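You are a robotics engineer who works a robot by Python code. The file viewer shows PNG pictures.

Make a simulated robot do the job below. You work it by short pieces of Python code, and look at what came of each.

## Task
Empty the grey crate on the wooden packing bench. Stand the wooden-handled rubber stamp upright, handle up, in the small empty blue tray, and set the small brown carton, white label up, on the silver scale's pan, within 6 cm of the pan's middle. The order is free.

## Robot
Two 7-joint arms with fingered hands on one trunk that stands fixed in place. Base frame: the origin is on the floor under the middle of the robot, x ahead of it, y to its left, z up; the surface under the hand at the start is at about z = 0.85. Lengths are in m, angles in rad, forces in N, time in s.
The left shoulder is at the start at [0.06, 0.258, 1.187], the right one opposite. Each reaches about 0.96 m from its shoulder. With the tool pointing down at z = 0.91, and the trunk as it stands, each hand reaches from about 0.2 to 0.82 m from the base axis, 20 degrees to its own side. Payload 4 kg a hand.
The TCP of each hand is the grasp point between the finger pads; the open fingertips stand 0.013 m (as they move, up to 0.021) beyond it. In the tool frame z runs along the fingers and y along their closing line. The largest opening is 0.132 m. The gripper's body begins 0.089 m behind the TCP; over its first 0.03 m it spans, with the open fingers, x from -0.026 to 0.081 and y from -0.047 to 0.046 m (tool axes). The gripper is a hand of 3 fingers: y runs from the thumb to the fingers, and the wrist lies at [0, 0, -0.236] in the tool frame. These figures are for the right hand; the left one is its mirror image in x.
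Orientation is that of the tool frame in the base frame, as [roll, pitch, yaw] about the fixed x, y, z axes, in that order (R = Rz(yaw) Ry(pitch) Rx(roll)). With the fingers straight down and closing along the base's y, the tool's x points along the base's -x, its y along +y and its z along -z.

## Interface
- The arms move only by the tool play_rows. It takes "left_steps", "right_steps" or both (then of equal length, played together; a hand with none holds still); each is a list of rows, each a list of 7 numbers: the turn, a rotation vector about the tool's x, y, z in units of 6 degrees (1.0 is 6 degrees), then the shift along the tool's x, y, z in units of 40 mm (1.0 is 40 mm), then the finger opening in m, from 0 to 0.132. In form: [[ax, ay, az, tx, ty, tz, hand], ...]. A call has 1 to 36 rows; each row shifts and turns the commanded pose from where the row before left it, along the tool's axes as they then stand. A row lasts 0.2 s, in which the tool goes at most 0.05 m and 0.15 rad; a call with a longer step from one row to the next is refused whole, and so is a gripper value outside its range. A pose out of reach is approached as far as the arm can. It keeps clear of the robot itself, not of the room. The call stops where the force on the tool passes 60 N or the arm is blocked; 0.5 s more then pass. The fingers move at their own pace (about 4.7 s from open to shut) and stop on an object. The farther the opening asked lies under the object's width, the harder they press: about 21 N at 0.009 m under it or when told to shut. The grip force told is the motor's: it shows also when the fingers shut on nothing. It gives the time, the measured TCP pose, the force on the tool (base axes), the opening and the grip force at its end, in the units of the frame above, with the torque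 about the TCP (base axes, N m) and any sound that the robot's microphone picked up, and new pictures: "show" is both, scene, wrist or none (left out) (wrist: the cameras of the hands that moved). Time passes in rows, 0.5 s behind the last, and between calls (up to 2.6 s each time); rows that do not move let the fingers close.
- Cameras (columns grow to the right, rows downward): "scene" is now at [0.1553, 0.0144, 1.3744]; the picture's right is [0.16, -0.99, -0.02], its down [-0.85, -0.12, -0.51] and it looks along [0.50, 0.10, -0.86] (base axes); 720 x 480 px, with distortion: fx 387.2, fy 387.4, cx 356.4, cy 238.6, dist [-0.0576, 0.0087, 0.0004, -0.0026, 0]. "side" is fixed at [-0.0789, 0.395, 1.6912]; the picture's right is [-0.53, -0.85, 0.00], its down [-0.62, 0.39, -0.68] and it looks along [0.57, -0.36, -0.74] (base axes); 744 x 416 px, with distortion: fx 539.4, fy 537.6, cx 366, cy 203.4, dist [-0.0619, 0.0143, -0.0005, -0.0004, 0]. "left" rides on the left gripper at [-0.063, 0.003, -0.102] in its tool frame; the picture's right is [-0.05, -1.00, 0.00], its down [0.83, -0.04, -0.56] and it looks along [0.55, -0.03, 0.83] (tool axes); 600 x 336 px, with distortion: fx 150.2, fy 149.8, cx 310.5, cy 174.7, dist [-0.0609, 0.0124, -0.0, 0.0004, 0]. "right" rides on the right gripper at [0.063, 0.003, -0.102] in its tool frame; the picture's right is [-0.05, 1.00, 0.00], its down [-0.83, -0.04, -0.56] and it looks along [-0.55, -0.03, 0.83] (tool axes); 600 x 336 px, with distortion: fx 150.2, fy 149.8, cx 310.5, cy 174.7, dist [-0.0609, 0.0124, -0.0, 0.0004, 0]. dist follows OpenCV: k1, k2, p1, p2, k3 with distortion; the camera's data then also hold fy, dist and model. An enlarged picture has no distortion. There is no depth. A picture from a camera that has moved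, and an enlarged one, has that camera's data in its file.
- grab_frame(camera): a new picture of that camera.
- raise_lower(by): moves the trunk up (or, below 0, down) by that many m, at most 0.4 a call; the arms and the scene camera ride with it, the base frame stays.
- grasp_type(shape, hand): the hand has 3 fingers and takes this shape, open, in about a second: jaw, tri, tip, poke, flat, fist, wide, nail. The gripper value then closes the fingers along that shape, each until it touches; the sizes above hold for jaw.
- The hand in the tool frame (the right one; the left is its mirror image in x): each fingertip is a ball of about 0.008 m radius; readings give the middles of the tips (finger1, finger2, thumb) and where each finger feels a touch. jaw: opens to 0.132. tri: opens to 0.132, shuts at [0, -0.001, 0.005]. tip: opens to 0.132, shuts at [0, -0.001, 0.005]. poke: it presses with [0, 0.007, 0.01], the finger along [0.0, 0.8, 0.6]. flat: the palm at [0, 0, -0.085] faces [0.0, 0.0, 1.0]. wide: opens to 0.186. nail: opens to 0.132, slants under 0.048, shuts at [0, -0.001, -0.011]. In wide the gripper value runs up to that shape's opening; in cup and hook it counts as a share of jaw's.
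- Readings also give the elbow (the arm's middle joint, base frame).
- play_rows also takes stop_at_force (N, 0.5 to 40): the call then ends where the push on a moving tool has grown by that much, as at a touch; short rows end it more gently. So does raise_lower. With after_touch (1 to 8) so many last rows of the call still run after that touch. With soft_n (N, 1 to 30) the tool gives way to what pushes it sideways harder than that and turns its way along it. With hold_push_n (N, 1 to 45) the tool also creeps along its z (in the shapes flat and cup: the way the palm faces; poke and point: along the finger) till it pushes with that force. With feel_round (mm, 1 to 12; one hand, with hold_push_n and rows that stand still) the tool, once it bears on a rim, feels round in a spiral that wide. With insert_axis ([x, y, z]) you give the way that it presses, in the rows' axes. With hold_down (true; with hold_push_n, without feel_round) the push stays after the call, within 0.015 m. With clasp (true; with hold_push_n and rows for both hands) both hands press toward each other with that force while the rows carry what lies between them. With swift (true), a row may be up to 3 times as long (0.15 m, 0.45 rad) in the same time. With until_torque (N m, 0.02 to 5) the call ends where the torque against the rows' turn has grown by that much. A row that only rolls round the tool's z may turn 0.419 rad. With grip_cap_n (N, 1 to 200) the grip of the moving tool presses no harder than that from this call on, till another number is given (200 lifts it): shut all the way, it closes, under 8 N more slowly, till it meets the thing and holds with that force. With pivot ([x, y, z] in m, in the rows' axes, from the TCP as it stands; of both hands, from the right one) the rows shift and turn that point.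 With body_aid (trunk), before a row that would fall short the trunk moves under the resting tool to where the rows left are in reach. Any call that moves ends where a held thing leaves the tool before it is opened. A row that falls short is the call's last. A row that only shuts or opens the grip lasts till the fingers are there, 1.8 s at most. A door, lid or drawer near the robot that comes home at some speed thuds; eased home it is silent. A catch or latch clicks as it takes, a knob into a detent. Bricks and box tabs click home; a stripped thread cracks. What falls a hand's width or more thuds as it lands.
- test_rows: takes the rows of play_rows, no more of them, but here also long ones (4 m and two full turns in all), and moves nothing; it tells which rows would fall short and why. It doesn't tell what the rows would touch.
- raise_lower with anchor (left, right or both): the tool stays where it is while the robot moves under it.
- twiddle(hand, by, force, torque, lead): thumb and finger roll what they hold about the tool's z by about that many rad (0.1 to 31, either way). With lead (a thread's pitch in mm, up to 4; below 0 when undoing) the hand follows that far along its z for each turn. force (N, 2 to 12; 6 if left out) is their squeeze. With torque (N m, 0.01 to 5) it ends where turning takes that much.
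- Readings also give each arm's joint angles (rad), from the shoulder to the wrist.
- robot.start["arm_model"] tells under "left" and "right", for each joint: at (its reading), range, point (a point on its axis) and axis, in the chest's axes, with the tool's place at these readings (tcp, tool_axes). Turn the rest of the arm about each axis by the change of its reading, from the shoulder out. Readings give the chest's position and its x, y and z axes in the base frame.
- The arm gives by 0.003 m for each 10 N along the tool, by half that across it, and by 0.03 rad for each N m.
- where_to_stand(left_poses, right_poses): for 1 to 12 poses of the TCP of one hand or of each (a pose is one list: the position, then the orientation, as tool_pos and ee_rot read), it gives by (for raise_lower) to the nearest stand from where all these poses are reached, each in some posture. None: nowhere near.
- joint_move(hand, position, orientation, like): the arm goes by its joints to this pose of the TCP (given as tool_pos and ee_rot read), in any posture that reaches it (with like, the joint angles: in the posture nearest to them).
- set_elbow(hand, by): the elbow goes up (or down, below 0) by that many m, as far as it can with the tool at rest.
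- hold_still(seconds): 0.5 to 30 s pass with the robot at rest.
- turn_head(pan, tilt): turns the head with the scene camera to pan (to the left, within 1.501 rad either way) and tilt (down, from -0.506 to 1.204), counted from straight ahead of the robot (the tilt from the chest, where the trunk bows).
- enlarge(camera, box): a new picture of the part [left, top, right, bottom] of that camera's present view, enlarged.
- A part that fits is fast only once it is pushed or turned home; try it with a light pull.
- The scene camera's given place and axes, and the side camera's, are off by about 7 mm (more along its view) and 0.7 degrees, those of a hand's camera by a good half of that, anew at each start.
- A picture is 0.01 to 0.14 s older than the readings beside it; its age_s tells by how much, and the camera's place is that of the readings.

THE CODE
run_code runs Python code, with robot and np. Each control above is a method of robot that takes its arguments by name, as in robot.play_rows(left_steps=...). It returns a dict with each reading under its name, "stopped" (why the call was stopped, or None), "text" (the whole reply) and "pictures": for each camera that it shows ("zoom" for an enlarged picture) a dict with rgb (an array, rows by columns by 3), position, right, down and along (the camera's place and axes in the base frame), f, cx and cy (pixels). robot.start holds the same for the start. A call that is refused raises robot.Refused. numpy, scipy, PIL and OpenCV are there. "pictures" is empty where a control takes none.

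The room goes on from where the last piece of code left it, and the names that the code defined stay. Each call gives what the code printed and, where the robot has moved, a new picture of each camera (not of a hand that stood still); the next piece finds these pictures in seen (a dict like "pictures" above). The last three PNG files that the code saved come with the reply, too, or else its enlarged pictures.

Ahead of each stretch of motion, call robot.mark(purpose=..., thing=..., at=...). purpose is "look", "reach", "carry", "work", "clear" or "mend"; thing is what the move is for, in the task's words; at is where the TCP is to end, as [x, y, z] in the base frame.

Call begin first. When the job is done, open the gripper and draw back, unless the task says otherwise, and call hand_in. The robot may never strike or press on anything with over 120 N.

Request:
begin()

```text
The code runs in /workdir/runs/start0.
t: 0.0
left_tool_pos: [0.5149, 0.3563, 1.1254]
left_ee_rot: [3.141, 0.001, -3.141]
left_force: [-0.2, 0.3, 0.6]
left_ft_torque: [-0.02, -0.02, 0.01]
left_opening: 0.1321
left_finger_force: 0.0
left_shape: jaw
left_fingertips: [[-0.0125, 0.0736, 0.0051], [0.0124, 0.0744, 0.0058], [0.0005, -0.0748, 0.0043]]
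left_joint angles: [-0.209, 2.225, 0.597, 1.967, 2.185, -1.464, 2.246]
left_elbow: [0.1603, 0.5174, 1.3819]
right_tool_pos: [0.5429, -0.0571, 1.1433]
right_ee_rot: [-3.14, -0.001, 3.141]
right_force: [0.0, -0.3, 0.4]
right_ft_torque: [0.01, -0.04, -0.01]
right_opening: 0.1321
right_finger_force: 0.1
right_shape: jaw
right_fingertips: [[0.0121, 0.0733, 0.0054], [-0.012, 0.0746, 0.0047], [-0.0001, -0.0752, 0.0047]]
right_joint angles: [1.798, 0.389, -1.162, 1.377, -1.587, 2.011, 2.569]
right_elbow: [0.3854, -0.3573, 1.2266]
trunk travel left (down, up): [-0.22, 0.241]
chest position: [0.0254, 0.0013, 1.1922]
chest axes: [[0.9881, -0.0002, -0.1537], [0.0, 1.0, -0.001], [0.1537, 0.001, 0.9881]]
head pan, tilt: [0.161, 0.887]
at 0 s; pictures: scene, right, left, side
```

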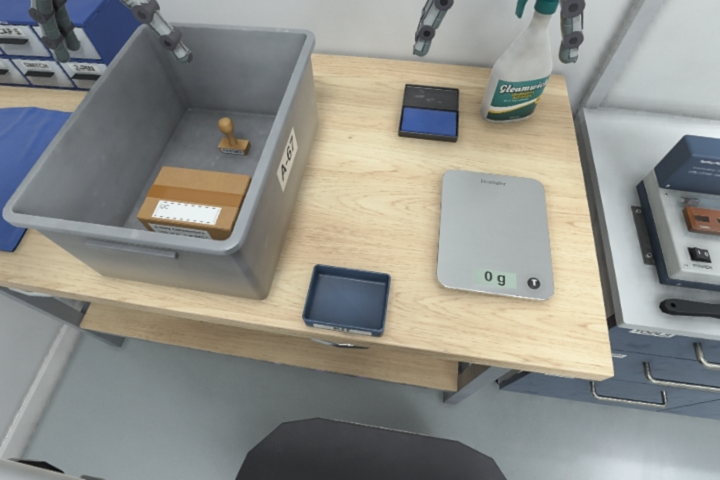

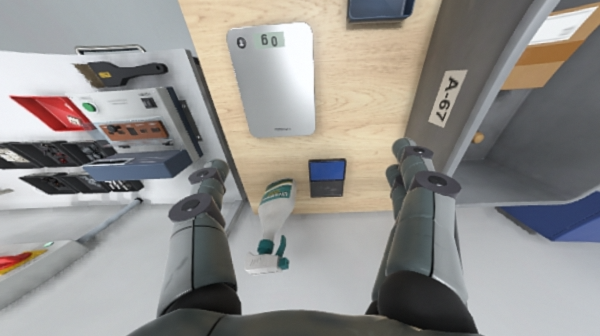

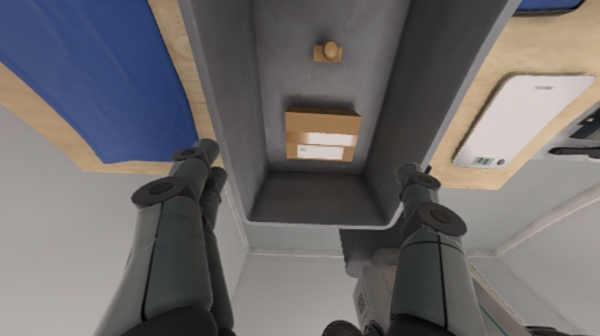

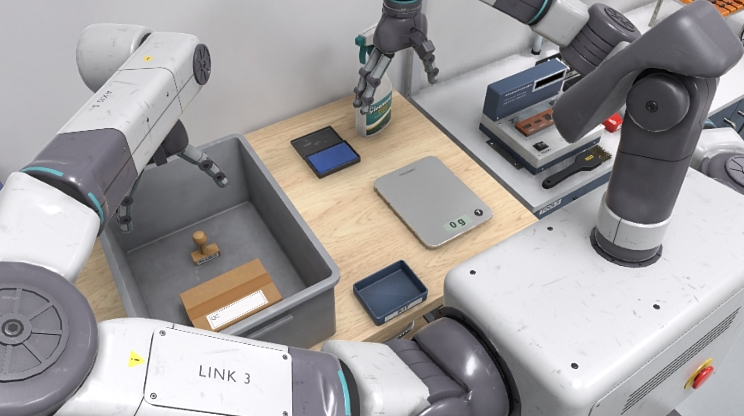

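```python
print(robot.start.keys())
for k,p in robot.start['pictures'].items():
    print(k,{a:(b if a!='rgb' else b.shape) for a,b in p.items()})
print(robot.start['arm_model'])
z1=robot.enlarge(camera='scene',box=[120,100,300,260])
z2=robot.enlarge(camera='side',box=[160,215,310,345])
z3=robot.enlarge(camera='left',box=[250,20,400,180])
for z in (z1,z2,z3):
    print({a:(b if a!='rgb' else b.shape) for a,b in z['pictures']['zoom'].items()})
```

```text
dict_keys(['stopped', 'text', 't', 'left_tool_pos', 'left_ee_rot', 'left_force', 'left_ft_torque', 'left_opening', 'left_finger_force', 'left_shape', 'left_fingertips', 'left_joint angles', 'left_elbow', 'right_tool_pos', 'right_ee_rot', 'right_force', 'right_ft_torque', 'right_opening', 'right_finger_force', 'right_shape', 'right_fingertips', 'right_joint angles', 'right_elbow', 'trunk travel left (down, up)', 'chest position', 'chest axes', 'head pan, tilt', 'pictures', 'arm_model'])
scene {'position': array([0.1553, 0.0144, 1.3744]), 'right': array([ 0.158 , -0.9872, -0.0235]), 'down': array([-0.8529, -0.1244, -0.507 ]), 'along': array([ 0.4976,  0.1002, -0.8616]), 'f': 387.2, 'cx': 356.4, 'cy': 238.6, 'fy': 387.4, 'dist': array([-0.0576,  0.0087,  0.0004, -0.0026,  0.    ]), 'model': 'radial', 'age_s': 0.047, 'rgb': (480, 720, 3)}
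right {'position': array([ 0.4792, -0.0529,  1.2451]), 'right': array([ 5.000e-02,  9.988e-01, -8.000e-04]), 'down': array([ 0.8312, -0.0412,  0.5544]), 'along': array([ 0.5537, -0.0284, -0.8323]), 'f': 150.2, 'cx': 310.5, 'cy': 174.7, 'fy': 149.8, 'dist': array([-0.0609,  0.0124, -0.    ,  0.0004,  0.    ]), 'model': 'radial', 'age_s': 0.032, 'rgb': (336, 600, 3)}
left {'position': array([0.5779, 0.3581, 1.226 ]), 'right': array([ 5.240e-02, -9.986e-01,  4.000e-04]), 'down': array([-0.8305, -0.0433,  0.5553]), 'along': array([-0.5545, -0.0295, -0.8316]), 'f': 150.2, 'cx': 310.5, 'cy': 174.7, 'fy': 149.8, 'dist': array([-0.0609,  0.0124, -0.    ,  0.0004,  0.    ]), 'model': 'radial', 'age_s': 0.033, 'rgb': (336, 600, 3)}
side {'position': array([-0.0789,  0.395 ,  1.6912]), 'right': array([-0.5321, -0.8467,  0.    ]), 'down': array([-0.6237,  0.3919, -0.6763]), 'along': array([ 0.5726, -0.3598, -0.7366]), 'f': 539.4, 'cx': 366.0, 'cy': 203.4, 'fy': 537.6, 'dist': array([-0.0619,  0.0143, -0.0005, -0.0004,  0.    ]), 'model': 'radial', 'age_s': 0.017, 'rgb': (416, 744, 3)}
{'left': {'at': [-0.20874, 2.22617, 0.59638, 1.96699, 2.1848, -1.46416, 2.24676], 'range': [[-1.15192, 2.96706], [-0.40143, 2.56563], [-2.56563, 2.56563], [0.03491, 2.51327], [-2.86234, 2.86234], [-2.00713, 2.00713], [-3.00197, 3.00197]], 'point': [[0.0349, 0.1834, 0.0005], [0.0349, 0.2569, 0.0006], [0.0475, 0.3377, 0.0615], [0.1052, 0.5152, 0.212], [0.2131, 0.46, 0.2346], [0.4516, 0.3535, 0.2452], [0.4603, 0.3535, 0.1909]], 'axis': [[0.0002, -1.0, -0.001], [0.9792, 0.0004, -0.2031], [-0.1237, -0.7923, -0.5975], [0.4166, 0.505, -0.7559], [-0.7832, 0.6216, -0.0163], [-0.6173, -0.7804, -0.0994], [-0.1575, -0.0012, 0.9875]], 'slides': [False, False, False, False, False, False, False], 'tcp': [0.4889, 0.3537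, 0.0118], 'tool_axes': [[-0.9875, -0.0005, -0.1575], [-0.0006, 1.0, 0.0011], [0.1575, 0.0012, -0.9875]]}, 'right': {'at': [1.79717, 0.38886, -1.16291, 1.37776, -1.58668, 2.01114, 2.57], 'range': [[-1.15192, 2.96706], [-0.40143, 2.56563], [-2.56563, 2.56563], [0.03491, 2.51327], [-2.86234, 2.86234], [-2.00713, 2.00713], [-3.00197, 3.00197]], 'point': [[0.0349, -0.1859, 0.0002], [0.0349, -0.2594, 0.0001], [0.1267, -0.2981, 0.0216], [0.3487, -0.3615, 0.0865], [0.4247, -0.2877, 0.1495], [0.476, -0.0599, 0.2672], [0.4846, -0.0599, 0.2129]], 'axis': [[0.0002, -1.0, -0.001], [0.2285, 0.001, -0.9736], [0.9009, -0.3793, 0.211], [-0.3561, -0.3679, 0.859], [0.4163, 0.7605, 0.4983], [-0.8308, 0.5408, -0.1312], [0.1566, 0.0009, -0.9877]], 'slides': [False, False, False, False, False, False, False], 'tcp': [0.513, -0.0597, 0.0337], 'tool_axes': [[-0.9877, -0.0002, -0.1566], [-0.0004, 1.0, 0.0009], [0.1566, 0.0009, -0.9877]]}}
{'position': array([0.1553, 0.0144, 1.3744]), 'right': array([ 0.158 , -0.9872, -0.0235]), 'down': array([-0.8529, -0.1244, -0.507 ]), 'along': array([ 0.4976,  0.1002, -0.8616]), 'f': 1139.0, 'cx': 798.7, 'cy': 418.1, 'age_s': 0.047, 'rgb': (482, 720, 3)}
{'position': array([-0.0789,  0.395 ,  1.6912]), 'right': array([-0.5321, -0.8467,  0.    ]), 'down': array([-0.6237,  0.3919, -0.6763]), 'along': array([ 0.5726, -0.3598, -0.7366]), 'f': 1698.5, 'cx': 788.6, 'cy': -36.7, 'age_s': 0.017, 'rgb': (417, 744, 3)}
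{'position': array([0.5779, 0.3581, 1.226 ]), 'right': array([ 5.240e-02, -9.986e-01,  4.000e-04]), 'down': array([-0.8305, -0.0433,  0.5553]), 'along': array([-0.5545, -0.0295, -0.8316]), 'f': 290.8, 'cx': 269.8, 'cy': 321.3, 'age_s': 0.033, 'rgb': (332, 600, 3)}
at 0 s; pictures: 002_zoom.png, 003_zoom.png, 004_zoom.png
```

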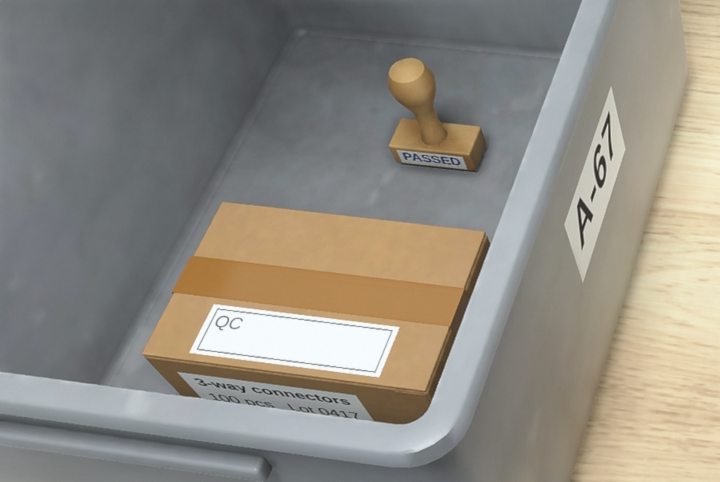

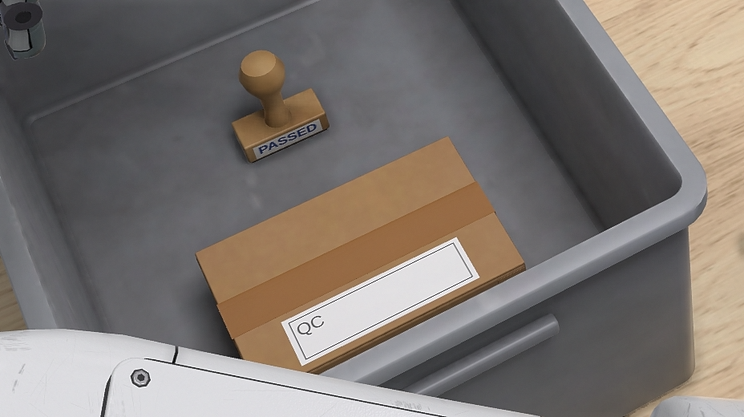

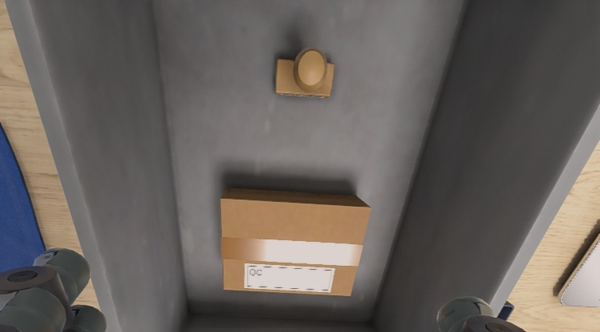

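```python
import cv2
from PIL import Image
from scipy.spatial.transform import Rotation as Rot
np.set_printoptions(precision=4,suppress=True)
P0=robot.start['pictures']
Z1,Z2,Z3=[z['pictures']['zoom'] for z in (z1,z2,z3)]
def ray(p,u,v):
    K=np.array([[p['f'],0,p['cx']],[0,p.get('fy',p['f']),p['cy']],[0,0,1.]])
    d=np.array(p.get('dist',np.zeros(5)),float)
    x=cv2.undistortPointsIter(np.array([[[u,v]]],float),K,d,None,None,(3,100,1e-9))[0,0]
    r=p['right']*x[0]+p['down']*x[1]+p['along']
    return np.array(p['position']),r/np.linalg.norm(r)
def proj(p,X):
    X=np.atleast_2d(X)-p['position']
    c=np.stack([X@p['right'],X@p['down'],X@p['along']],1)
    K=np.array([[p['f'],0,p['cx']],[0,p.get('fy',p['f']),p['cy']],[0,0,1.]])
    d=np.array(p.get('dist',np.zeros(5)),float)
    return cv2.projectPoints(c,np.zeros(3),np.zeros(3),K,d)[0][:,0]
def onz(p,u,v,z):
    o,r=ray(p,u,v); return o+r*(z-o[2])/r[2]
def tri(*obs):
    A=np.zeros((3,3));b=np.zeros(3);rs=[]
    for p,u,v in obs:
        o,r=ray(p,u,v);M=np.eye(3)-np.outer(r,r);A+=M;b+=M@o;rs.append((o,M))
    X=np.linalg.solve(A,b)
    return X,np.array([np.linalg.norm(M@(X-o)) for o,M in rs])
print('carton far-left',tri((Z1,222,203),(Z2,196,253),(Z3,221,198)))
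print('carton far-right',tri((Z1,486,232),(Z2,448,137),(Z3,371,207)))
print('carton near-right',tri((Z1,428,392),(Z2,525,265),(Z3,351,295)))
print('carton near-left',tri((Z1,143,354),(Z3,224,289)))
print('label',tri((Z1,214,305),(Z2,281,322),(Z3,245,263)),tri((Z1,399,327),(Z2,457,237),(Z3,336,267)))
print('stamp top',tri((Z1,407,69),(Z2,259,63),(Z3,311,66)))
a=robot.enlarge(camera='scene',box=[280,240,420,350])['pictures']['zoom']
b=robot.enlarge(camera='side',box=[330,245,450,335])['pictures']['zoom']
c=robot.enlarge(camera='side',box=[355,145,515,260])['pictures']['zoom']
ZT1,ZT2,ZS2=a,b,c
```

```text
carton far-left (array([0.5154, 0.4005, 0.9102]), array([0.0031, 0.0042, 0.0038]))
carton far-right (array([0.5147, 0.2501, 0.9106]), array([0.0023, 0.0022, 0.0002]))
carton near-right (array([0.4133, 0.2496, 0.9119]), array([0.0025, 0.0028, 0.0009]))
carton near-left (array([0.4129, 0.4024, 0.9083]), array([0.0034, 0.0034]))
label (array([0.4484, 0.3758, 0.9125]), array([0.0035, 0.0038, 0.0037])) (array([0.4481, 0.2745, 0.9129]), array([0.0026, 0.0026, 0.0003]))
stamp top (array([0.6189, 0.3257, 0.918 ]), array([0.0028, 0.0033, 0.002 ]))
at 0 s; pictures: 005_zoom.png, 006_zoom.png, 007_zoom.png
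```

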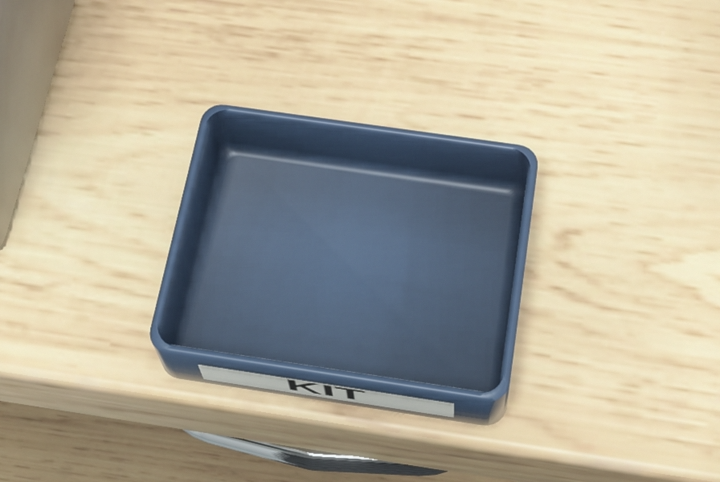

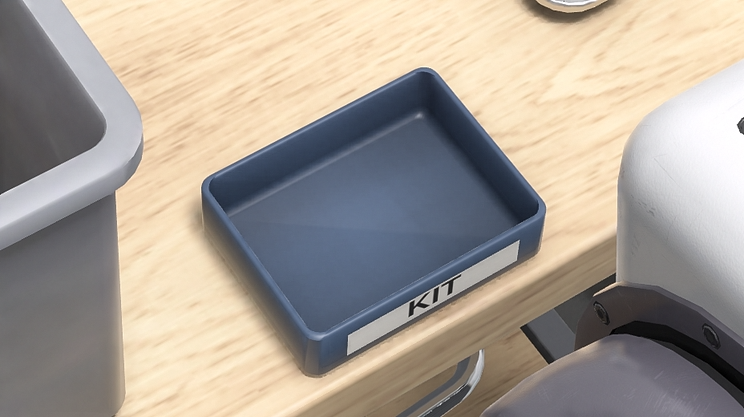

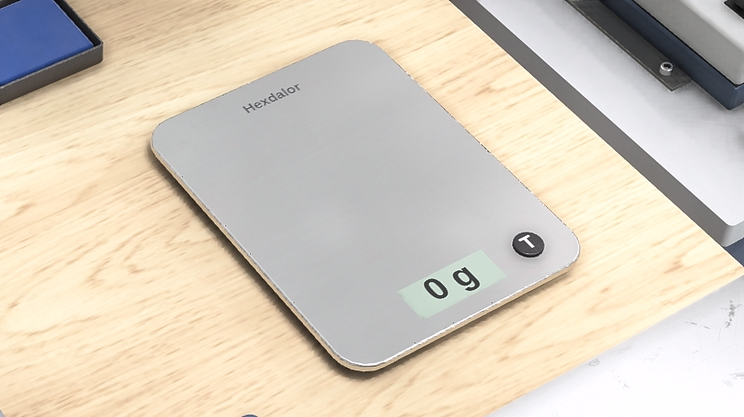

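```python
ZS1=robot.enlarge(camera='scene',box=[410,160,590,310])['pictures']['zoom']
ZP1=robot.enlarge(camera='scene',box=[195,108,275,165])['pictures']['zoom']
ZP2=robot.enlarge(camera='side',box=[170,222,245,272])['pictures']['zoom']
print('tray FL',tri((ZT1,212,108),(ZT2,205,183)))
print('tray FR',tri((ZT1,532,150),(ZT2,427,69)))
print('tray NR',tri((ZT1,501,394),(ZT2,544,211)))
print('tray NL',tri((ZT1,156,343),(ZT2,314,337)))
S=P0['scene'];D=P0['side'];L=P0['left'];Rr=P0['right']
print('crate rim FR',tri((S,311,33),(D,240,136)))
print('crate rim NR',tri((S,236,246),(D,338,275),(L,394,228)))
print('crate rim NL',tri((S,7,215),(L,245,224)))
```

```text
tray FL (array([0.3927, 0.1229, 0.8791]), array([0.0025, 0.0025]))
tray FR (array([0.3933, 0.017 , 0.8776]), array([0.0021, 0.0021]))
tray NR (array([0.3121, 0.0173, 0.8784]), array([0.0026, 0.0026]))
tray NL (array([0.3123, 0.1234, 0.8788]), array([0.003, 0.003]))
crate rim FR (array([0.7078, 0.1815, 1.0304]), array([0.0002, 0.0002]))
crate rim NR (array([0.3298, 0.1784, 1.0343]), array([0.005 , 0.0075, 0.0055]))
crate rim NL (array([0.3288, 0.4694, 1.03  ]), array([0.0091, 0.0091]))
at 0 s; pictures: 008_zoom.png, 009_zoom.png, 010_zoom.png
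```

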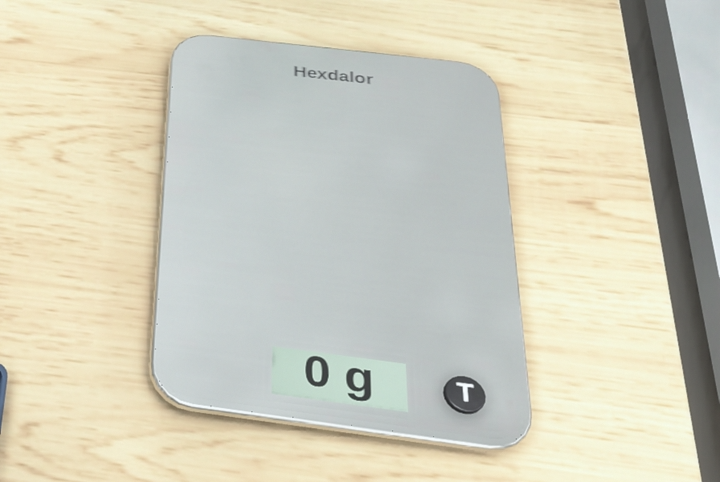

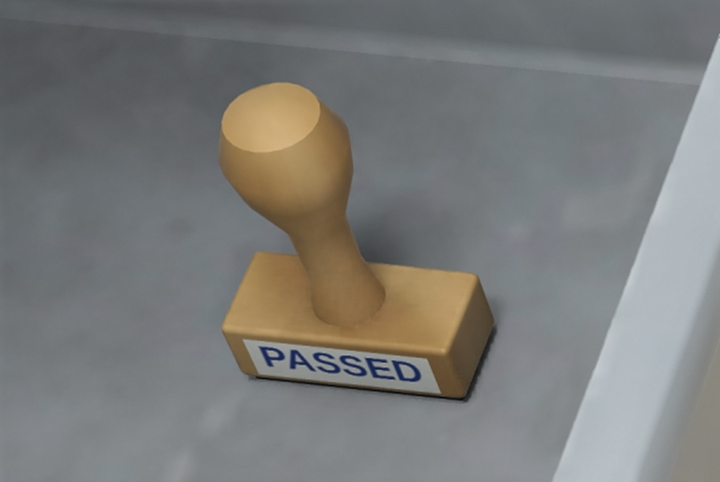

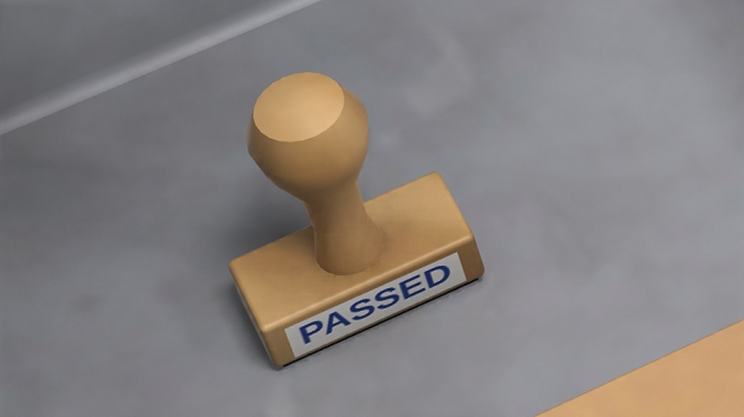

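```python
print('top',tri((ZP1,271,117),(ZP2,299,106)), tri((ZP1,271,117),(ZP2,299,106),(Z3,311,67)))
for n,a_,b_ in [('FL',(257,254),(230,262)),('FR',(476,275),(437,173)),('NR',(448,351),(472,236)),('NL',(223,327),(264,331)),('NRb',(466,399),(484,275)),('NLb',(246,376),(279,368))]:
    print(n,tri((ZP1,*a_),(ZP2,*b_)))
X=np.array([0.619,0.326,0.905])
for p,w in((ZP1,133),(ZP2,122)):
    print('knob',w/p['f']*((X-p['position'])@p['along']))
print('knob side',tri((ZP1,286,160),(ZP2,308,135)))
print('button',tri((ZS1,465,392),(ZS2,528,242)))
print('disp',tri((ZS1,274,348),(ZS2,398,291)),tri((ZS1,407,411),(ZS2,505,275)))
print('H',tri((ZS1,297,72),(ZS2,248,110)))
for n,a_,b_ in [('FL',(180,42),(154,130)),('FR',(490,72),(360,41)),('NR',(524,438),(579,255)),('NL',(161,393),(360,365))]:
    print(n,tri((ZS1,*a_),(ZS2,*b_)))
print('bottle top',tri((D,366,40),(Rr,268,262)))
print('bottle base',onz(S,510,110,0.85),onz(D,375,128,0.85))
print('crate floor near', onz(L,270,171,0.853),onz(L,362,175,0.853))
print('crate floor far',onz(Z1,300,33,0.853),onz(Z2,30,120,0.853))
print('crate inner rim',onz(Z1,405,424,1.03),onz(Z1,100,392,1.03),onz(Z2,682,190,1.03),onz(L,250,221,1.03),onz(L,386,225,1.03))
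ZC=robot.enlarge(camera='left',box=[275,95,375,170])['pictures']['zoom']
```

```text
top (array([0.6124, 0.3237, 0.9236]), array([0.0022, 0.0022])) (array([0.6184, 0.3258, 0.9181]), array([0.0031, 0.0032, 0.0018]))
FL (array([0.6239, 0.3486, 0.8711]), array([0.0022, 0.0022]))
FR (array([0.6238, 0.2984, 0.871 ]), array([0.0018, 0.0018]))
NR (array([0.6024, 0.2983, 0.8701]), array([0.002, 0.002]))
NL (array([0.6016, 0.3487, 0.8708]), array([0.0018, 0.0018]))
NRb (array([0.6025, 0.2985, 0.8551]), array([0.002, 0.002]))
NLb (array([0.6017, 0.3486, 0.8559]), array([0.002, 0.002]))
knob 0.027832705011933176
knob 0.027605103832972582
knob side (array([0.6123, 0.324 , 0.9128]), array([0.0027, 0.0027]))
button (array([ 0.4142, -0.188 ,  0.8706]), array([0.0024, 0.0024]))
disp (array([ 0.4258, -0.1049,  0.8677]), array([0.0028, 0.0028])) (array([ 0.4029, -0.1629,  0.8681]), array([0.003, 0.003]))
H (array([ 0.5929, -0.1179,  0.8635]), array([0.0016, 0.0016]))
FL (array([ 0.5999, -0.0549,  0.8718]), array([0.0032, 0.0032]))
FR (array([ 0.6214, -0.2258,  0.8464]), array([0.001, 0.001]))
NR (array([ 0.4039, -0.2205,  0.8508]), array([0.0015, 0.0015]))
NL (array([ 0.394 , -0.0544,  0.8704]), array([0.0026, 0.0026]))
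bottle top (array([ 0.7928, -0.1546,  1.0897]), array([0.0042, 0.0042]))
bottle base [ 0.7922 -0.1783  0.85  ] [ 0.7749 -0.1674  0.85  ]
crate floor near [0.3361 0.4649 0.853 ] [0.3362 0.19   0.853 ]
crate floor far [0.705 0.455 0.853] [0.7107 0.4522 0.853 ]
crate inner rim [0.3317 0.1917 1.03  ] [0.3285 0.3065 1.03  ] [0.3391 0.1916 1.03  ] [0.3284 0.4671 1.03  ] [0.3295 0.1878 1.03  ]
at 0 s; pictures: 011_zoom.png
```

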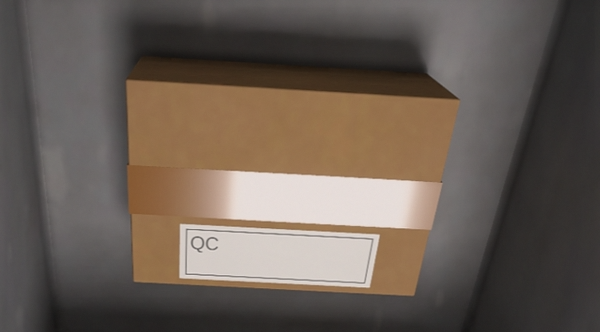

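```python
from scipy.interpolate import CubicSpline, PchipInterpolator
from scipy.spatial.transform import Slerp
def Rof(e): return Rot.from_euler('xyz',e)
def Rdown(yaw): return Rot.from_euler('xyz',[np.pi,0,np.pi+yaw])
cmd={h:[np.array(robot.start[h+'_tool_pos']),Rof(robot.start[h+'_ee_rot']),0.132] for h in('left','right')}
def to_rows(start,ps,Rs,gs):
    p,R=start[0],start[1];rows=[]
    for q,Q,g in zip(ps,Rs,gs):
        rows.append([*map(float,(R.inv()*Q).as_rotvec()/np.radians(6)),*map(float,R.inv().apply(q-p)/0.04),float(g)])
        p,R=q,Q
    return rows
def smooth_poly(pts,rad):
    pts=[np.array(p,float) for p in pts];out=[pts[0]]
    for i in range(1,len(pts)-1):
        a,b,c=pts[i-1:i+2];r=rad[i-1] if hasattr(rad,'__len__') else rad
        la,lc=np.linalg.norm(a-b),np.linalg.norm(c-b)
        ra=min(r,la*(1 if i==1 else .5));rc=min(r,lc*(1 if i==len(pts)-2 else .5))
        A=b+(a-b)/la*ra;C=b+(c-b)/lc*rc
        out+=[(1-t)**2*A+2*t*(1-t)*b+t*t*C for t in np.linspace(0,1,30)]
    out.append(pts[-1]);return np.array(out)
def ease(n,k=3):
    w=np.array([min(1,(i+.7)/k,(n-i-.3)/k) for i in range(n)]);return np.cumsum(w)/w.sum()
def plan(start,way,R1=None,g1=None,n=None,rad=0.06,step=0.035,rspan=(0,1),gspan=(0,1)):
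    c=smooth_poly([start[0]]+list(way),rad)
    s=np.r_[0,np.cumsum(np.linalg.norm(np.diff(c,axis=0),axis=1))]
    R1=start[1] if R1 is None else R1; g1=start[2] if g1 is None else g1
    ang=(start[1].inv()*R1).magnitude()
    if n is None: n=int(np.ceil(max(s[-1]/step,ang/(rspan[1]-rspan[0])/0.14)+2.7))
    u=ease(n)
    ps=np.stack([np.interp(u*s[-1],s,c[:,k]) for k in range(3)],1)
    sl=Slerp([0,1],Rot.concatenate([start[1],R1]))
    Rs=[sl(float(np.clip((x-rspan[0])/(rspan[1]-rspan[0]),0,1))) for x in u]
    gs=[start[2]+(g1-start[2])*np.clip((x-gspan[0])/(gspan[1]-gspan[0]),0,1) for x in u]
    return to_rows(start,ps,Rs,gs),[ps[-1],R1,g1],ps
def show(r,h='left'):
    print({k:v for k,v in r.items() if k in('stopped','t','chest position') or k.startswith(h) or 'sound' in k})
RQ=Rdown(-np.pi/2);print(RQ.as_matrix())
poses=[[0.614,0.325,0.975],[0.614,0.325,0.908],[0.614,0.325,1.12],[0.3525,0.07,1.12],[0.3525,0.07,0.908],[0.3525,0.07,1.09],[0.464,0.325,1.09],[0.464,0.325,0.885],[0.464,0.325,1.10],[0.512,-0.133,1.10],[0.512,-0.133,0.90]]
rows=to_rows(cmd['left'],np.array(poses),[RQ]*len(poses),[0.1]*len(poses))
rr=to_rows(cmd['right'],[cmd['right'][0]]*5+[np.array([0.48,-0.38,1.16])]*6,[cmd['right'][1]]*11,[0.132]*11)
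print(robot.test_rows(left_steps=rows,right_steps=rr)['text'])
print(robot.test_rows(left_steps=rows)['text'])
for p,pts in((ZS1,[(180,42),(490,72),(524,438),(161,393)]),(ZS2,[(154,130),(360,41),(579,255),(360,365)]),(Rr,[(312,133),(254,135),(228,32),(310,25)])):
    q=np.array([onz(p,*x,0.868) for x in pts]);print(q[:,:2].ravel(),q.mean(0))
print(tri((ZS1,465,392),(ZS2,528,242),(Rr,241.5,43)))
```

```text
[[ 0.  1.  0.]
 [ 1. -0. -0.]
 [ 0.  0. -1.]]
left hand would fall short: row 10, 11 (row 10: joint 2 at its end (1 is at the shoulder); short by 0.203 m and 0.0 rad; the last pose is in reach with the trunk moved by -0.05 m; with body_aid the robot looks for a place from which the rows are in reach)
left fingertips at the last pose, as now bent (base frame): [[0.584, -0.146, 0.896], [0.584, -0.122, 0.896], [0.435, -0.134, 0.897]]
right fingertips at the last pose, as now bent (base frame): [[0.466, -0.308, 1.156], [0.49, -0.308, 1.156], [0.478, -0.457, 1.157]]
left hand would fall short: row 10, 11 (row 10: joint 2 at its end (1 is at the shoulder); short by 0.202 m and 0.0 rad; the last pose is in reach with the trunk moved by -0.05 m; with body_aid the robot looks for a place from which the rows are in reach)
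left fingertips at the last pose, as now bent (base frame): [[0.584, -0.146, 0.896], [0.584, -0.122, 0.896], [0.435, -0.134, 0.897]]
[ 0.5991 -0.0549  0.601  -0.2155  0.3943 -0.2131  0.3924 -0.0552] [ 0.4967 -0.1347  0.868 ]
[ 0.6072 -0.0584  0.6047 -0.2105  0.3955 -0.2077  0.3982 -0.0556] [ 0.5014 -0.1331  0.868 ]
[ 0.6021 -0.0555  0.5989 -0.2059  0.393  -0.2074  0.3932 -0.05  ] [ 0.4968 -0.1297  0.868 ]
(array([ 0.4123, -0.1854,  0.8739]), array([0.0029, 0.0023, 0.0015]))
at 0 s; pictures: scene, side
```

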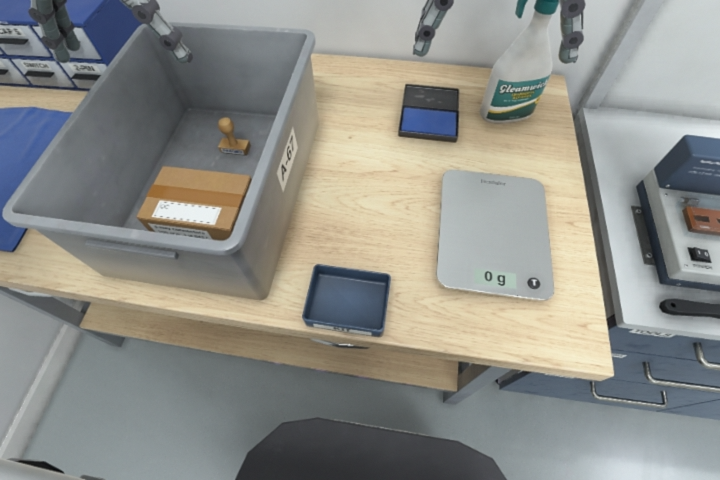

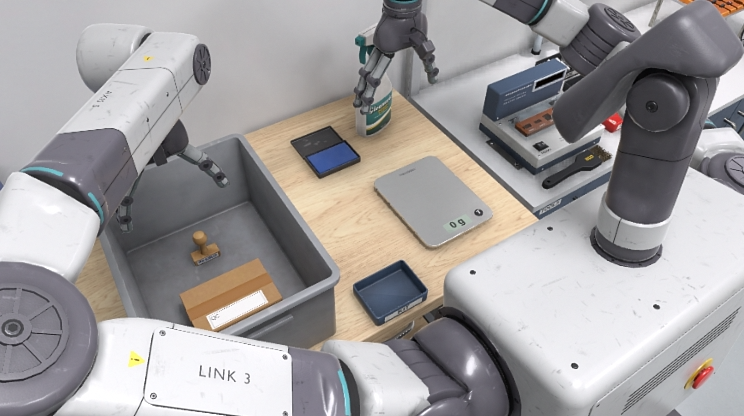

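```python
from scipy.optimize import least_squares
AM=robot.start['arm_model']
CH=[np.array(robot.start['chest position']),np.array(robot.start['chest axes']).T]
def fk(h,q,ch=None):
    ch=ch or CH;m=AM[h];R=np.eye(3);t=np.zeros(3);pts=[]
    for i in range(7):
        p=np.array(m['point'][i]);a=np.array(m['axis'][i]);a=a/np.linalg.norm(a)
        pts.append(R@p+t)
        Ri=Rot.from_rotvec(a*(q[i]-m['at'][i])).as_matrix()
        t=R@(p-Ri@p)+t;R=R@Ri
    tcp=R@np.array(m['tcp'])+t;Rt=R@np.array(m['tool_axes']).T
    return ch[1]@tcp+ch[0],ch[1]@Rt,np.array(pts)@ch[1].T+ch[0]
print(fk('left',robot.start['left_joint angles']))
def ik(h,p,R,q0,ch=None):
    lo,hi=np.array(AM[h]['range']).T
    def f(q):
        t,Rt,_=fk(h,q,ch);return np.r_[t-p,0.3*Rot.from_matrix(Rt@R.as_matrix().T).as_rotvec(),0.001*(q-q0)]
    s=least_squares(f,np.clip(q0,lo+1e-3,hi-1e-3),bounds=(lo,hi),max_nfev=60);return s.x,np.linalg.norm(s.fun[:6])
rng=np.random.default_rng(0);lo,hi=np.array(AM['left']['range']).T
for p in ([0.51,-0.133,0.90],):
    print(p)
    for i in range(25):
        q,e=ik('left',np.array(p),RQ,rng.uniform(lo,hi))
        if e<0.002: print(q.round(2),fk('left',q)[2][3].round(2))
def T(poses,R=RQ,h='left'):
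    Rs=R if isinstance(R,list) else [R]*len(poses)
    return robot.test_rows(**{h+'_steps':to_rows(cmd[h],np.array(poses),Rs,[0.1]*len(poses))})
r=T([[0.464,0.325,1.0],[0.464,0.325,0.885],[0.464,0.325,1.09],[0.49,0.08,1.09],[0.51,-0.133,0.95],[0.51,-0.133,0.90]]);print(r)
print(robot.where_to_stand(left_poses=[[*p,*RQ.as_euler('xyz')] for p in poses])['text'])
print(robot.where_to_stand(right_poses=[[*p,*RQ.as_euler('xyz')] for p in poses[6:]])['text'])
```

```text
(array([0.5103, 0.3548, 1.1283]), array([[-1.    ,  0.0003,  0.0041],
       [ 0.0002,  1.    , -0.0013],
       [-0.0041, -0.0013, -1.    ]]), array([[0.06  , 0.1847, 1.1871],
       [0.06  , 0.2582, 1.1872],
       [0.0818, 0.3391, 1.2452],
       [0.1619, 0.5169, 1.3847],
       [0.272 , 0.4618, 1.3906],
       [0.5093, 0.3552, 1.3647],
       [0.5095, 0.3551, 1.3097]]))
[0.51, -0.133, 0.9]
[ 2.32 -0.31 -2.28  1.48  2.43 -0.9   1.25] [0.33 0.13 1.35]
[ 1.49 -0.02 -1.38  1.17 -1.86  1.65 -1.99] [0.39 0.22 1.11]
[ 1.75 -0.02 -1.75  1.16 -1.48  1.42 -1.97] [0.4  0.22 1.19]
[ 1.07 -0.16 -1.07  1.5   0.8  -2.01  1.3 ] [0.33 0.18 1.  ]
[ 1.48  0.02 -1.47  1.55  1.33 -1.66  1.51] [0.39 0.23 1.11]
[ 1.27 -0.05 -1.26  1.53  1.08 -1.85  1.43] [0.37 0.21 1.05]
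[ 1.07 -0.16 -1.07  1.5   0.8  -2.01  1.3 ] [0.33 0.18 1.  ]
[ 2.08 -0.11 -2.04  1.54  1.99 -1.11  1.46] [0.38 0.19 1.29]
[ 1.8  -0.03 -1.82  1.16 -1.4   1.37 -1.97] [0.4  0.22 1.2 ]
{'stopped': None, 'text': 'left hand would fall short: row 5, 6 (row 5: joint 1, 2 at its end (1 is at the shoulder); short by 0.236 m and 0.0 rad; the last pose is in reach with the trunk moved by -0.05 m; with body_aid the robot looks for a place from which the rows are in reach)\nleft fingertips at the last pose, as now bent (base frame): [[0.583, -0.146, 0.896], [0.583, -0.122, 0.896], [0.434, -0.134, 0.897]]', 'left hand would fall short': 'row 5, 6 (row 5: joint 1, 2 at its end (1 is at the shoulder); short by 0.236 m and 0.0 rad; the last pose is in reach with the trunk moved by -0.05 m; with body_aid the robot looks for a place from which the rows are in reach)', 'left fingertips at the last pose, as now bent (base frame)': [[0.583, -0.146, 0.896], [0.583, -0.122, 0.896], [0.434, -0.134, 0.897]], 'pictures': {}}
by: 0.2
by: None
at 0 s; pictures: scene, side
```

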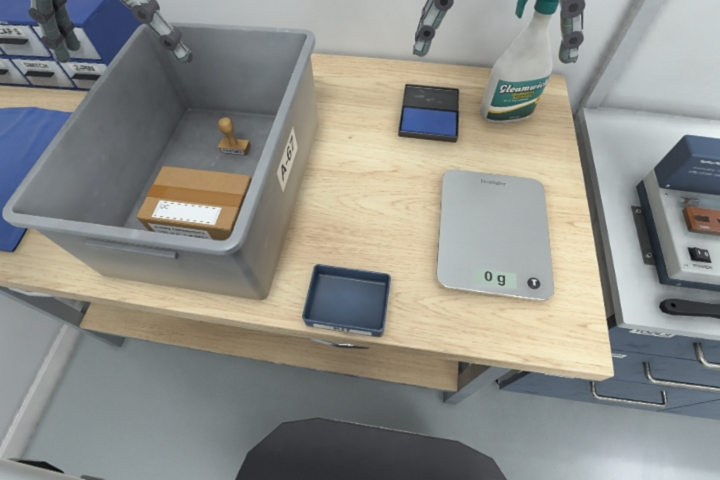

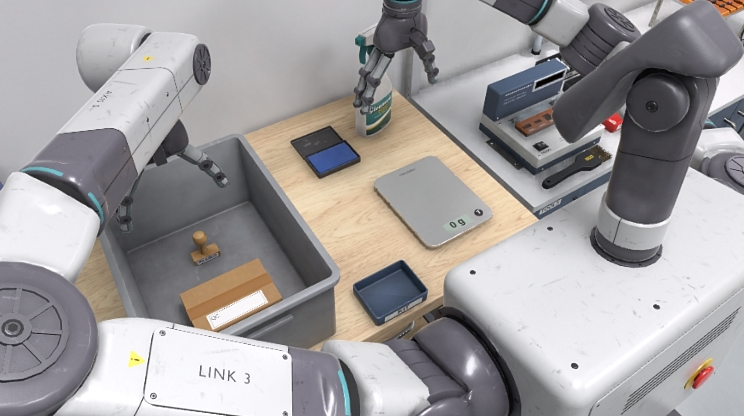

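```python
def W(h,ps,R):
    return robot.where_to_stand(**{h+'_poses':[[*map(float,p),*map(float,R.as_euler('xyz'))] for p in ps]})['text']
for p in poses+[[0.49,0.08,1.09],[0.5,-0.05,1.0],[0.51,-0.133,0.95],[0.51,-0.11,0.90],[0.52,-0.10,0.90]]:
    print(p,'L',W('left',[p],RQ),'| R',W('right',[p],RQ),W('right',[p],Rdown(np.pi/2)))
q0=np.array(robot.start['left_joint angles'])
for p in ([0.60,0.325,1.10],[0.464,0.325,1.10],[0.464,0.325,0.885],[0.3525,0.07,0.908]):
    print(p)
    sol=[]
    for j1 in np.linspace(1.0,2.9,8):
        q,e=ik('left',np.array(p),RQ,np.array([j1,0.6,-j1+0.4,1.6,j1-0.3,-1.5,0.7]))
        if e<0.002: print(q.round(2),fk('left',q)[2][3].round(2))
```

```text
[0.614, 0.325, 0.975] L by: 0.0 | R by: None by: None
[0.614, 0.325, 0.908] L by: 0.0 | R by: None by: None
[0.614, 0.325, 1.12] L by: 0.0 | R by: None by: None
[0.3525, 0.07, 1.12] L by: 0.0 | R by: 0.0 by: 0.0
[0.3525, 0.07, 0.908] L by: 0.0 | R by: 0.0 by: 0.0
[0.3525, 0.07, 1.09] L by: 0.0 | R by: 0.0 by: 0.0
[0.464, 0.325, 1.09] L by: 0.0 | R by: None by: None
[0.464, 0.325, 0.885] L by: 0.0 | R by: None by: None
[0.464, 0.325, 1.1] L by: 0.0 | R by: None by: None
[0.512, -0.133, 1.1] L by: 0.2 | R by: 0.0 by: 0.0
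[0.512, -0.133, 0.9] L by: -0.1 | R by: 0.0 by: 0.0
[0.49, 0.08, 1.09] L by: 0.0 | R by: 0.0 by: 0.0
[0.5, -0.05, 1.0] L by: -0.1 | R by: 0.0 by: 0.0
[0.51, -0.133, 0.95] L by: -0.1 | R by: 0.0 by: 0.0
[0.51, -0.11, 0.9] L by: -0.1 | R by: 0.0 by: 0.0
[0.52, -0.1, 0.9] L by: -0.2 | R by: 0.0 by: 0.0
[0.6, 0.325, 1.1]
[ 1.62  0.88 -1.06  1.71  1.57 -2.01  0.81] [0.3  0.5  1.18]
[ 1.62  0.88 -1.06  1.71  1.57 -2.01  0.81] [0.3  0.5  1.18]
[ 1.65  0.89 -1.09  1.71  1.58 -1.99  0.81] [0.3  0.5  1.18]
[ 1.89  0.94 -1.41  1.71  1.71 -1.85  0.8 ] [0.28 0.51 1.23]
[ 2.15  0.93 -1.74  1.7   1.85 -1.71  0.77] [0.27 0.51 1.28]
[ 2.4   0.86 -2.08  1.69  1.99 -1.56  0.72] [0.26 0.5  1.33]
[ 2.6   0.74 -2.37  1.68  2.17 -1.41  0.63] [0.25 0.47 1.38]
[ 2.71  0.6  -2.57  1.66  2.33 -1.3   0.54] [0.24 0.44 1.41]
[0.464, 0.325, 1.1]
[ 1.49  1.19 -0.88  2.2   1.8  -2.01  1.04] [0.21 0.56 1.17]
[ 1.49  1.19 -0.88  2.2   1.8  -2.01  1.04] [0.21 0.56 1.17]
[ 1.63  1.22 -1.04  2.2   1.82 -1.95  1.02] [0.2  0.57 1.19]
[ 1.92  1.25 -1.35  2.2   1.87 -1.86  1.  ] [0.19 0.57 1.22]
[ 2.22  1.25 -1.67  2.19  1.92 -1.78  0.97] [0.18 0.57 1.25]
[ 2.53  1.21 -2.02  2.19  1.97 -1.68  0.94] [0.17 0.57 1.28]
[ 2.9   1.08 -2.44  2.18  2.09 -1.51  0.86] [0.15 0.55 1.34]
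[ 2.97  1.02 -2.53  2.18  2.13 -1.46  0.83] [0.15 0.54 1.36]
[0.464, 0.325, 0.885]
[ 0.6   1.07 -0.54  2.27  1.19 -1.83  0.89] [0.16 0.55 1.04]
[ 0.96  1.24 -0.96  2.27  1.33 -1.63  0.95] [0.17 0.57 1.11]
[ 1.28  1.29 -1.3   2.27  1.38 -1.53  0.97] [0.17 0.58 1.14]
[ 1.59  1.31 -1.62  2.27  1.42 -1.45  0.98] [0.18 0.58 1.17]
[ 1.89  1.29 -1.94  2.28  1.47 -1.38  0.99] [0.18 0.58 1.2 ]
[ 2.2   1.23 -2.28  2.28  1.52 -1.28  0.99] [0.19 0.57 1.23]
[ 2.45  1.13 -2.56  2.28  1.6  -1.14  1.  ] [0.2  0.56 1.27]
[ 2.45  1.13 -2.57  2.28  1.6  -1.14  1.  ] [0.2  0.56 1.28]
[0.3525, 0.07, 0.908]
[ 1.    0.58 -1.14  2.47  1.16 -2.01  1.67] [0.29 0.42 1.  ]
[ 1.01  0.59 -1.15  2.47  1.17 -2.    1.67] [0.29 0.42 1.  ]
[ 1.31  0.68 -1.39  2.48  1.31 -1.77  1.75] [0.32 0.45 1.08]
[ 1.61  0.7  -1.63  2.48  1.41 -1.56  1.78] [0.34 0.45 1.15]
[ 1.89  0.67 -1.86  2.49  1.51 -1.35  1.8 ] [0.34 0.45 1.23]
[ 2.16  0.58 -2.07  2.49  1.61 -1.13  1.81] [0.34 0.42 1.3 ]
[ 2.43  0.41 -2.26  2.48  1.75 -0.87  1.78] [0.32 0.37 1.38]
[ 2.81 -0.04 -2.42  2.44  2.38 -0.41  1.39] [0.24 0.22 1.48]
at 0 s; pictures: scene, side
```

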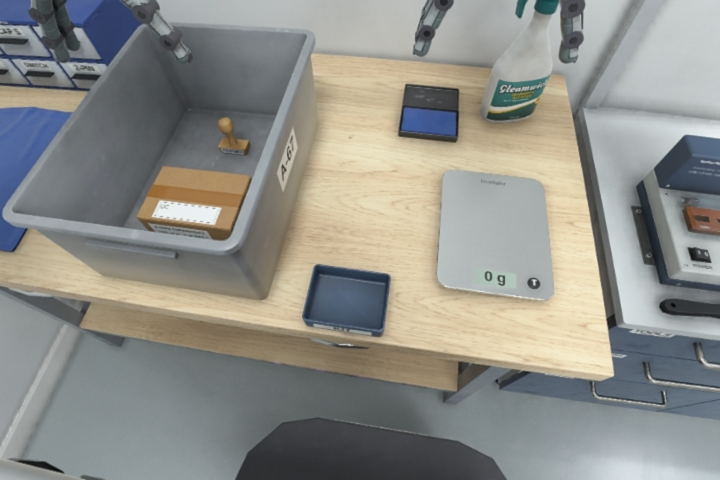

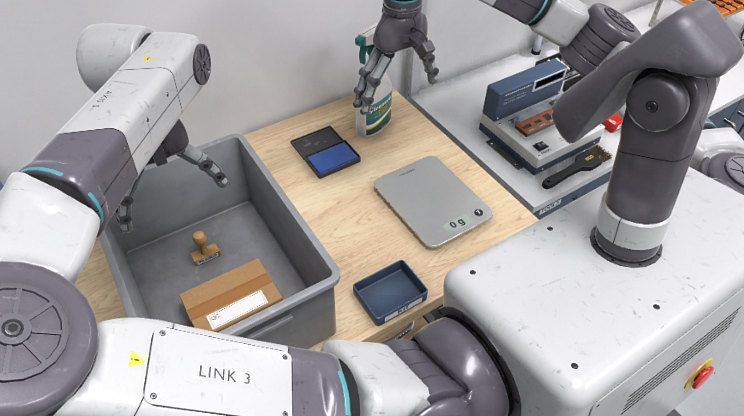

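```python
def T2(lp,lR,rp,rR):
    return robot.test_rows(left_steps=to_rows(cmd['left'],np.array(lp),lR,[0.1]*len(lp)),right_steps=to_rows(cmd['right'],np.array(rp),rR,[0.1]*len(rp)))['text']
park=[0.45,0.62,1.15]
for yaw in(np.pi/2,-np.pi/2):
  for tilt in (0,0.2):
    Rc=Rot.from_rotvec([tilt,0,0])*Rdown(yaw)
    rp=[cmd['right'][0],[0.464,0.32,1.09],[0.464,0.32,0.885],[0.464,0.32,1.09],[0.49,0.08,1.09],[0.51,-0.133,0.96],[0.51,-0.133,0.90]]
    print(yaw,tilt,T2([park]*7,[cmd['left'][1]]*7,rp,[cmd['right'][1]]+[Rc]*6).split('\n')[0])
for tgt,g in (([0.60,0.325,1.10],[2.15,0.93,-1.74,1.7,1.85,-1.71,0.77]),([0.60,0.325,1.10],[1.89,0.94,-1.41,1.71,1.71,-1.85,0.8])):
    q1,e=ik('left',np.array(tgt),RQ,np.array(g))
    for s in np.linspace(0,1,11):
        t,R,pts=fk('left',q0+(q1-q0)*s);print(round(s,1),t.round(3),R[:,2].round(2),pts[3].round(2),pts[5].round(2))
```

```text
1.5707963267948966 0 right hand would fall short: row 2, 3, 4, 5 (row 2: the arm would meet the robot's body; short by 0.076 m and 0.297 rad; another posture of the arm reaches the last pose; with body_aid the robot looks for a place from which the rows are in reach)
1.5707963267948966 0.2 right hand would fall short: row 2, 3, 4 (row 2: the arm would meet the robot's body; short by 0.024 m and 0.105 rad; another posture of the arm reaches the last pose; with body_aid the robot looks for a place from which the rows are in reach)
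-1.5707963267948966 0 right hand would fall short: row 2, 3, 4, 5, 6, 7 (row 2: the arm would meet the robot's body; short by 0.196 m and 0.803 rad; another posture of the arm reaches the last pose; with body_aid the robot looks for a place from which the rows are in reach)
-1.5707963267948966 0.2 right hand would fall short: row 2, 3, 4, 5, 6, 7 (row 2: joint 3, 7 at its end (1 is at the shoulder); short by 0.179 m and 0.75 rad; another posture of the arm reaches the last pose; with body_aid the robot looks for a place from which the rows are in reach)
0.0 [0.51  0.355 1.128] [ 0. -0. -1.] [0.16 0.52 1.38] [0.51 0.36 1.36]
0.1 [0.497 0.436 1.141] [ 0.06 -0.05 -1.  ] [0.11 0.55 1.36] [0.48 0.45 1.38]
0.2 [0.479 0.492 1.132] [ 0.1  -0.14 -0.99] [0.08 0.57 1.32] [0.45 0.52 1.36]
0.3 [0.469 0.519 1.106] [ 0.12 -0.23 -0.96] [0.06 0.59 1.28] [0.44 0.57 1.33]
0.4 [0.474 0.518 1.075] [ 0.12 -0.33 -0.94] [0.06 0.6  1.23] [0.44 0.6  1.3 ]
0.5 [0.491 0.494 1.048] [ 0.1  -0.41 -0.91] [0.09 0.6  1.2 ] [0.47 0.59 1.26]
0.6 [0.515 0.453 1.033] [ 0.05 -0.44 -0.9 ] [0.13 0.59 1.17] [0.5  0.56 1.24]
0.7 [0.541 0.407 1.031] [ 0.   -0.42 -0.91] [0.17 0.58 1.17] [0.54 0.51 1.25]
0.8 [0.564 0.365 1.042] [-0.04 -0.34 -0.94] [0.21 0.56 1.19] [0.57 0.44 1.26]
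0.9 [0.584 0.335 1.065] [-0.04 -0.19 -0.98] [0.25 0.54 1.23] [0.59 0.38 1.3 ]
1.0 [0.6   0.325 1.1  ] [ 0. -0. -1.] [0.27 0.51 1.28] [0.6  0.33 1.34]
0.0 [0.51  0.355 1.128] [ 0. -0. -1.] [0.16 0.52 1.38] [0.51 0.36 1.36]
0.1 [0.498 0.433 1.142] [ 0.06 -0.04 -1.  ] [0.12 0.55 1.36] [0.48 0.44 1.38]
0.2 [0.481 0.489 1.137] [ 0.09 -0.1  -0.99] [0.08 0.57 1.33] [0.46 0.51 1.37]
0.3 [0.47  0.521 1.115] [ 0.11 -0.18 -0.98] [0.07 0.59 1.28] [0.44 0.56 1.35]
0.4 [0.471 0.528 1.087] [ 0.11 -0.26 -0.96] [0.07 0.6  1.24] [0.45 0.59 1.31]
0.5 [0.484 0.514 1.06 ] [ 0.09 -0.32 -0.94] [0.09 0.6  1.2 ] [0.46 0.59 1.28]
0.6 [0.506 0.482 1.042] [ 0.05 -0.36 -0.93] [0.12 0.59 1.17] [0.49 0.57 1.26]
0.7 [0.533 0.44  1.038] [ 0.01 -0.35 -0.94] [0.16 0.58 1.16] [0.53 0.52 1.26]
0.8 [0.559 0.396 1.046] [-0.03 -0.29 -0.96] [0.21 0.56 1.17] [0.56 0.46 1.27]
0.9 [0.581 0.356 1.067] [-0.03 -0.17 -0.99] [0.25 0.54 1.19] [0.59 0.4  1.3 ]
1.0 [0.6   0.325 1.1  ] [ 0. -0. -1.] [0.28 0.51 1.23] [0.6  0.33 1.34]
at 0 s; pictures: scene, side
```

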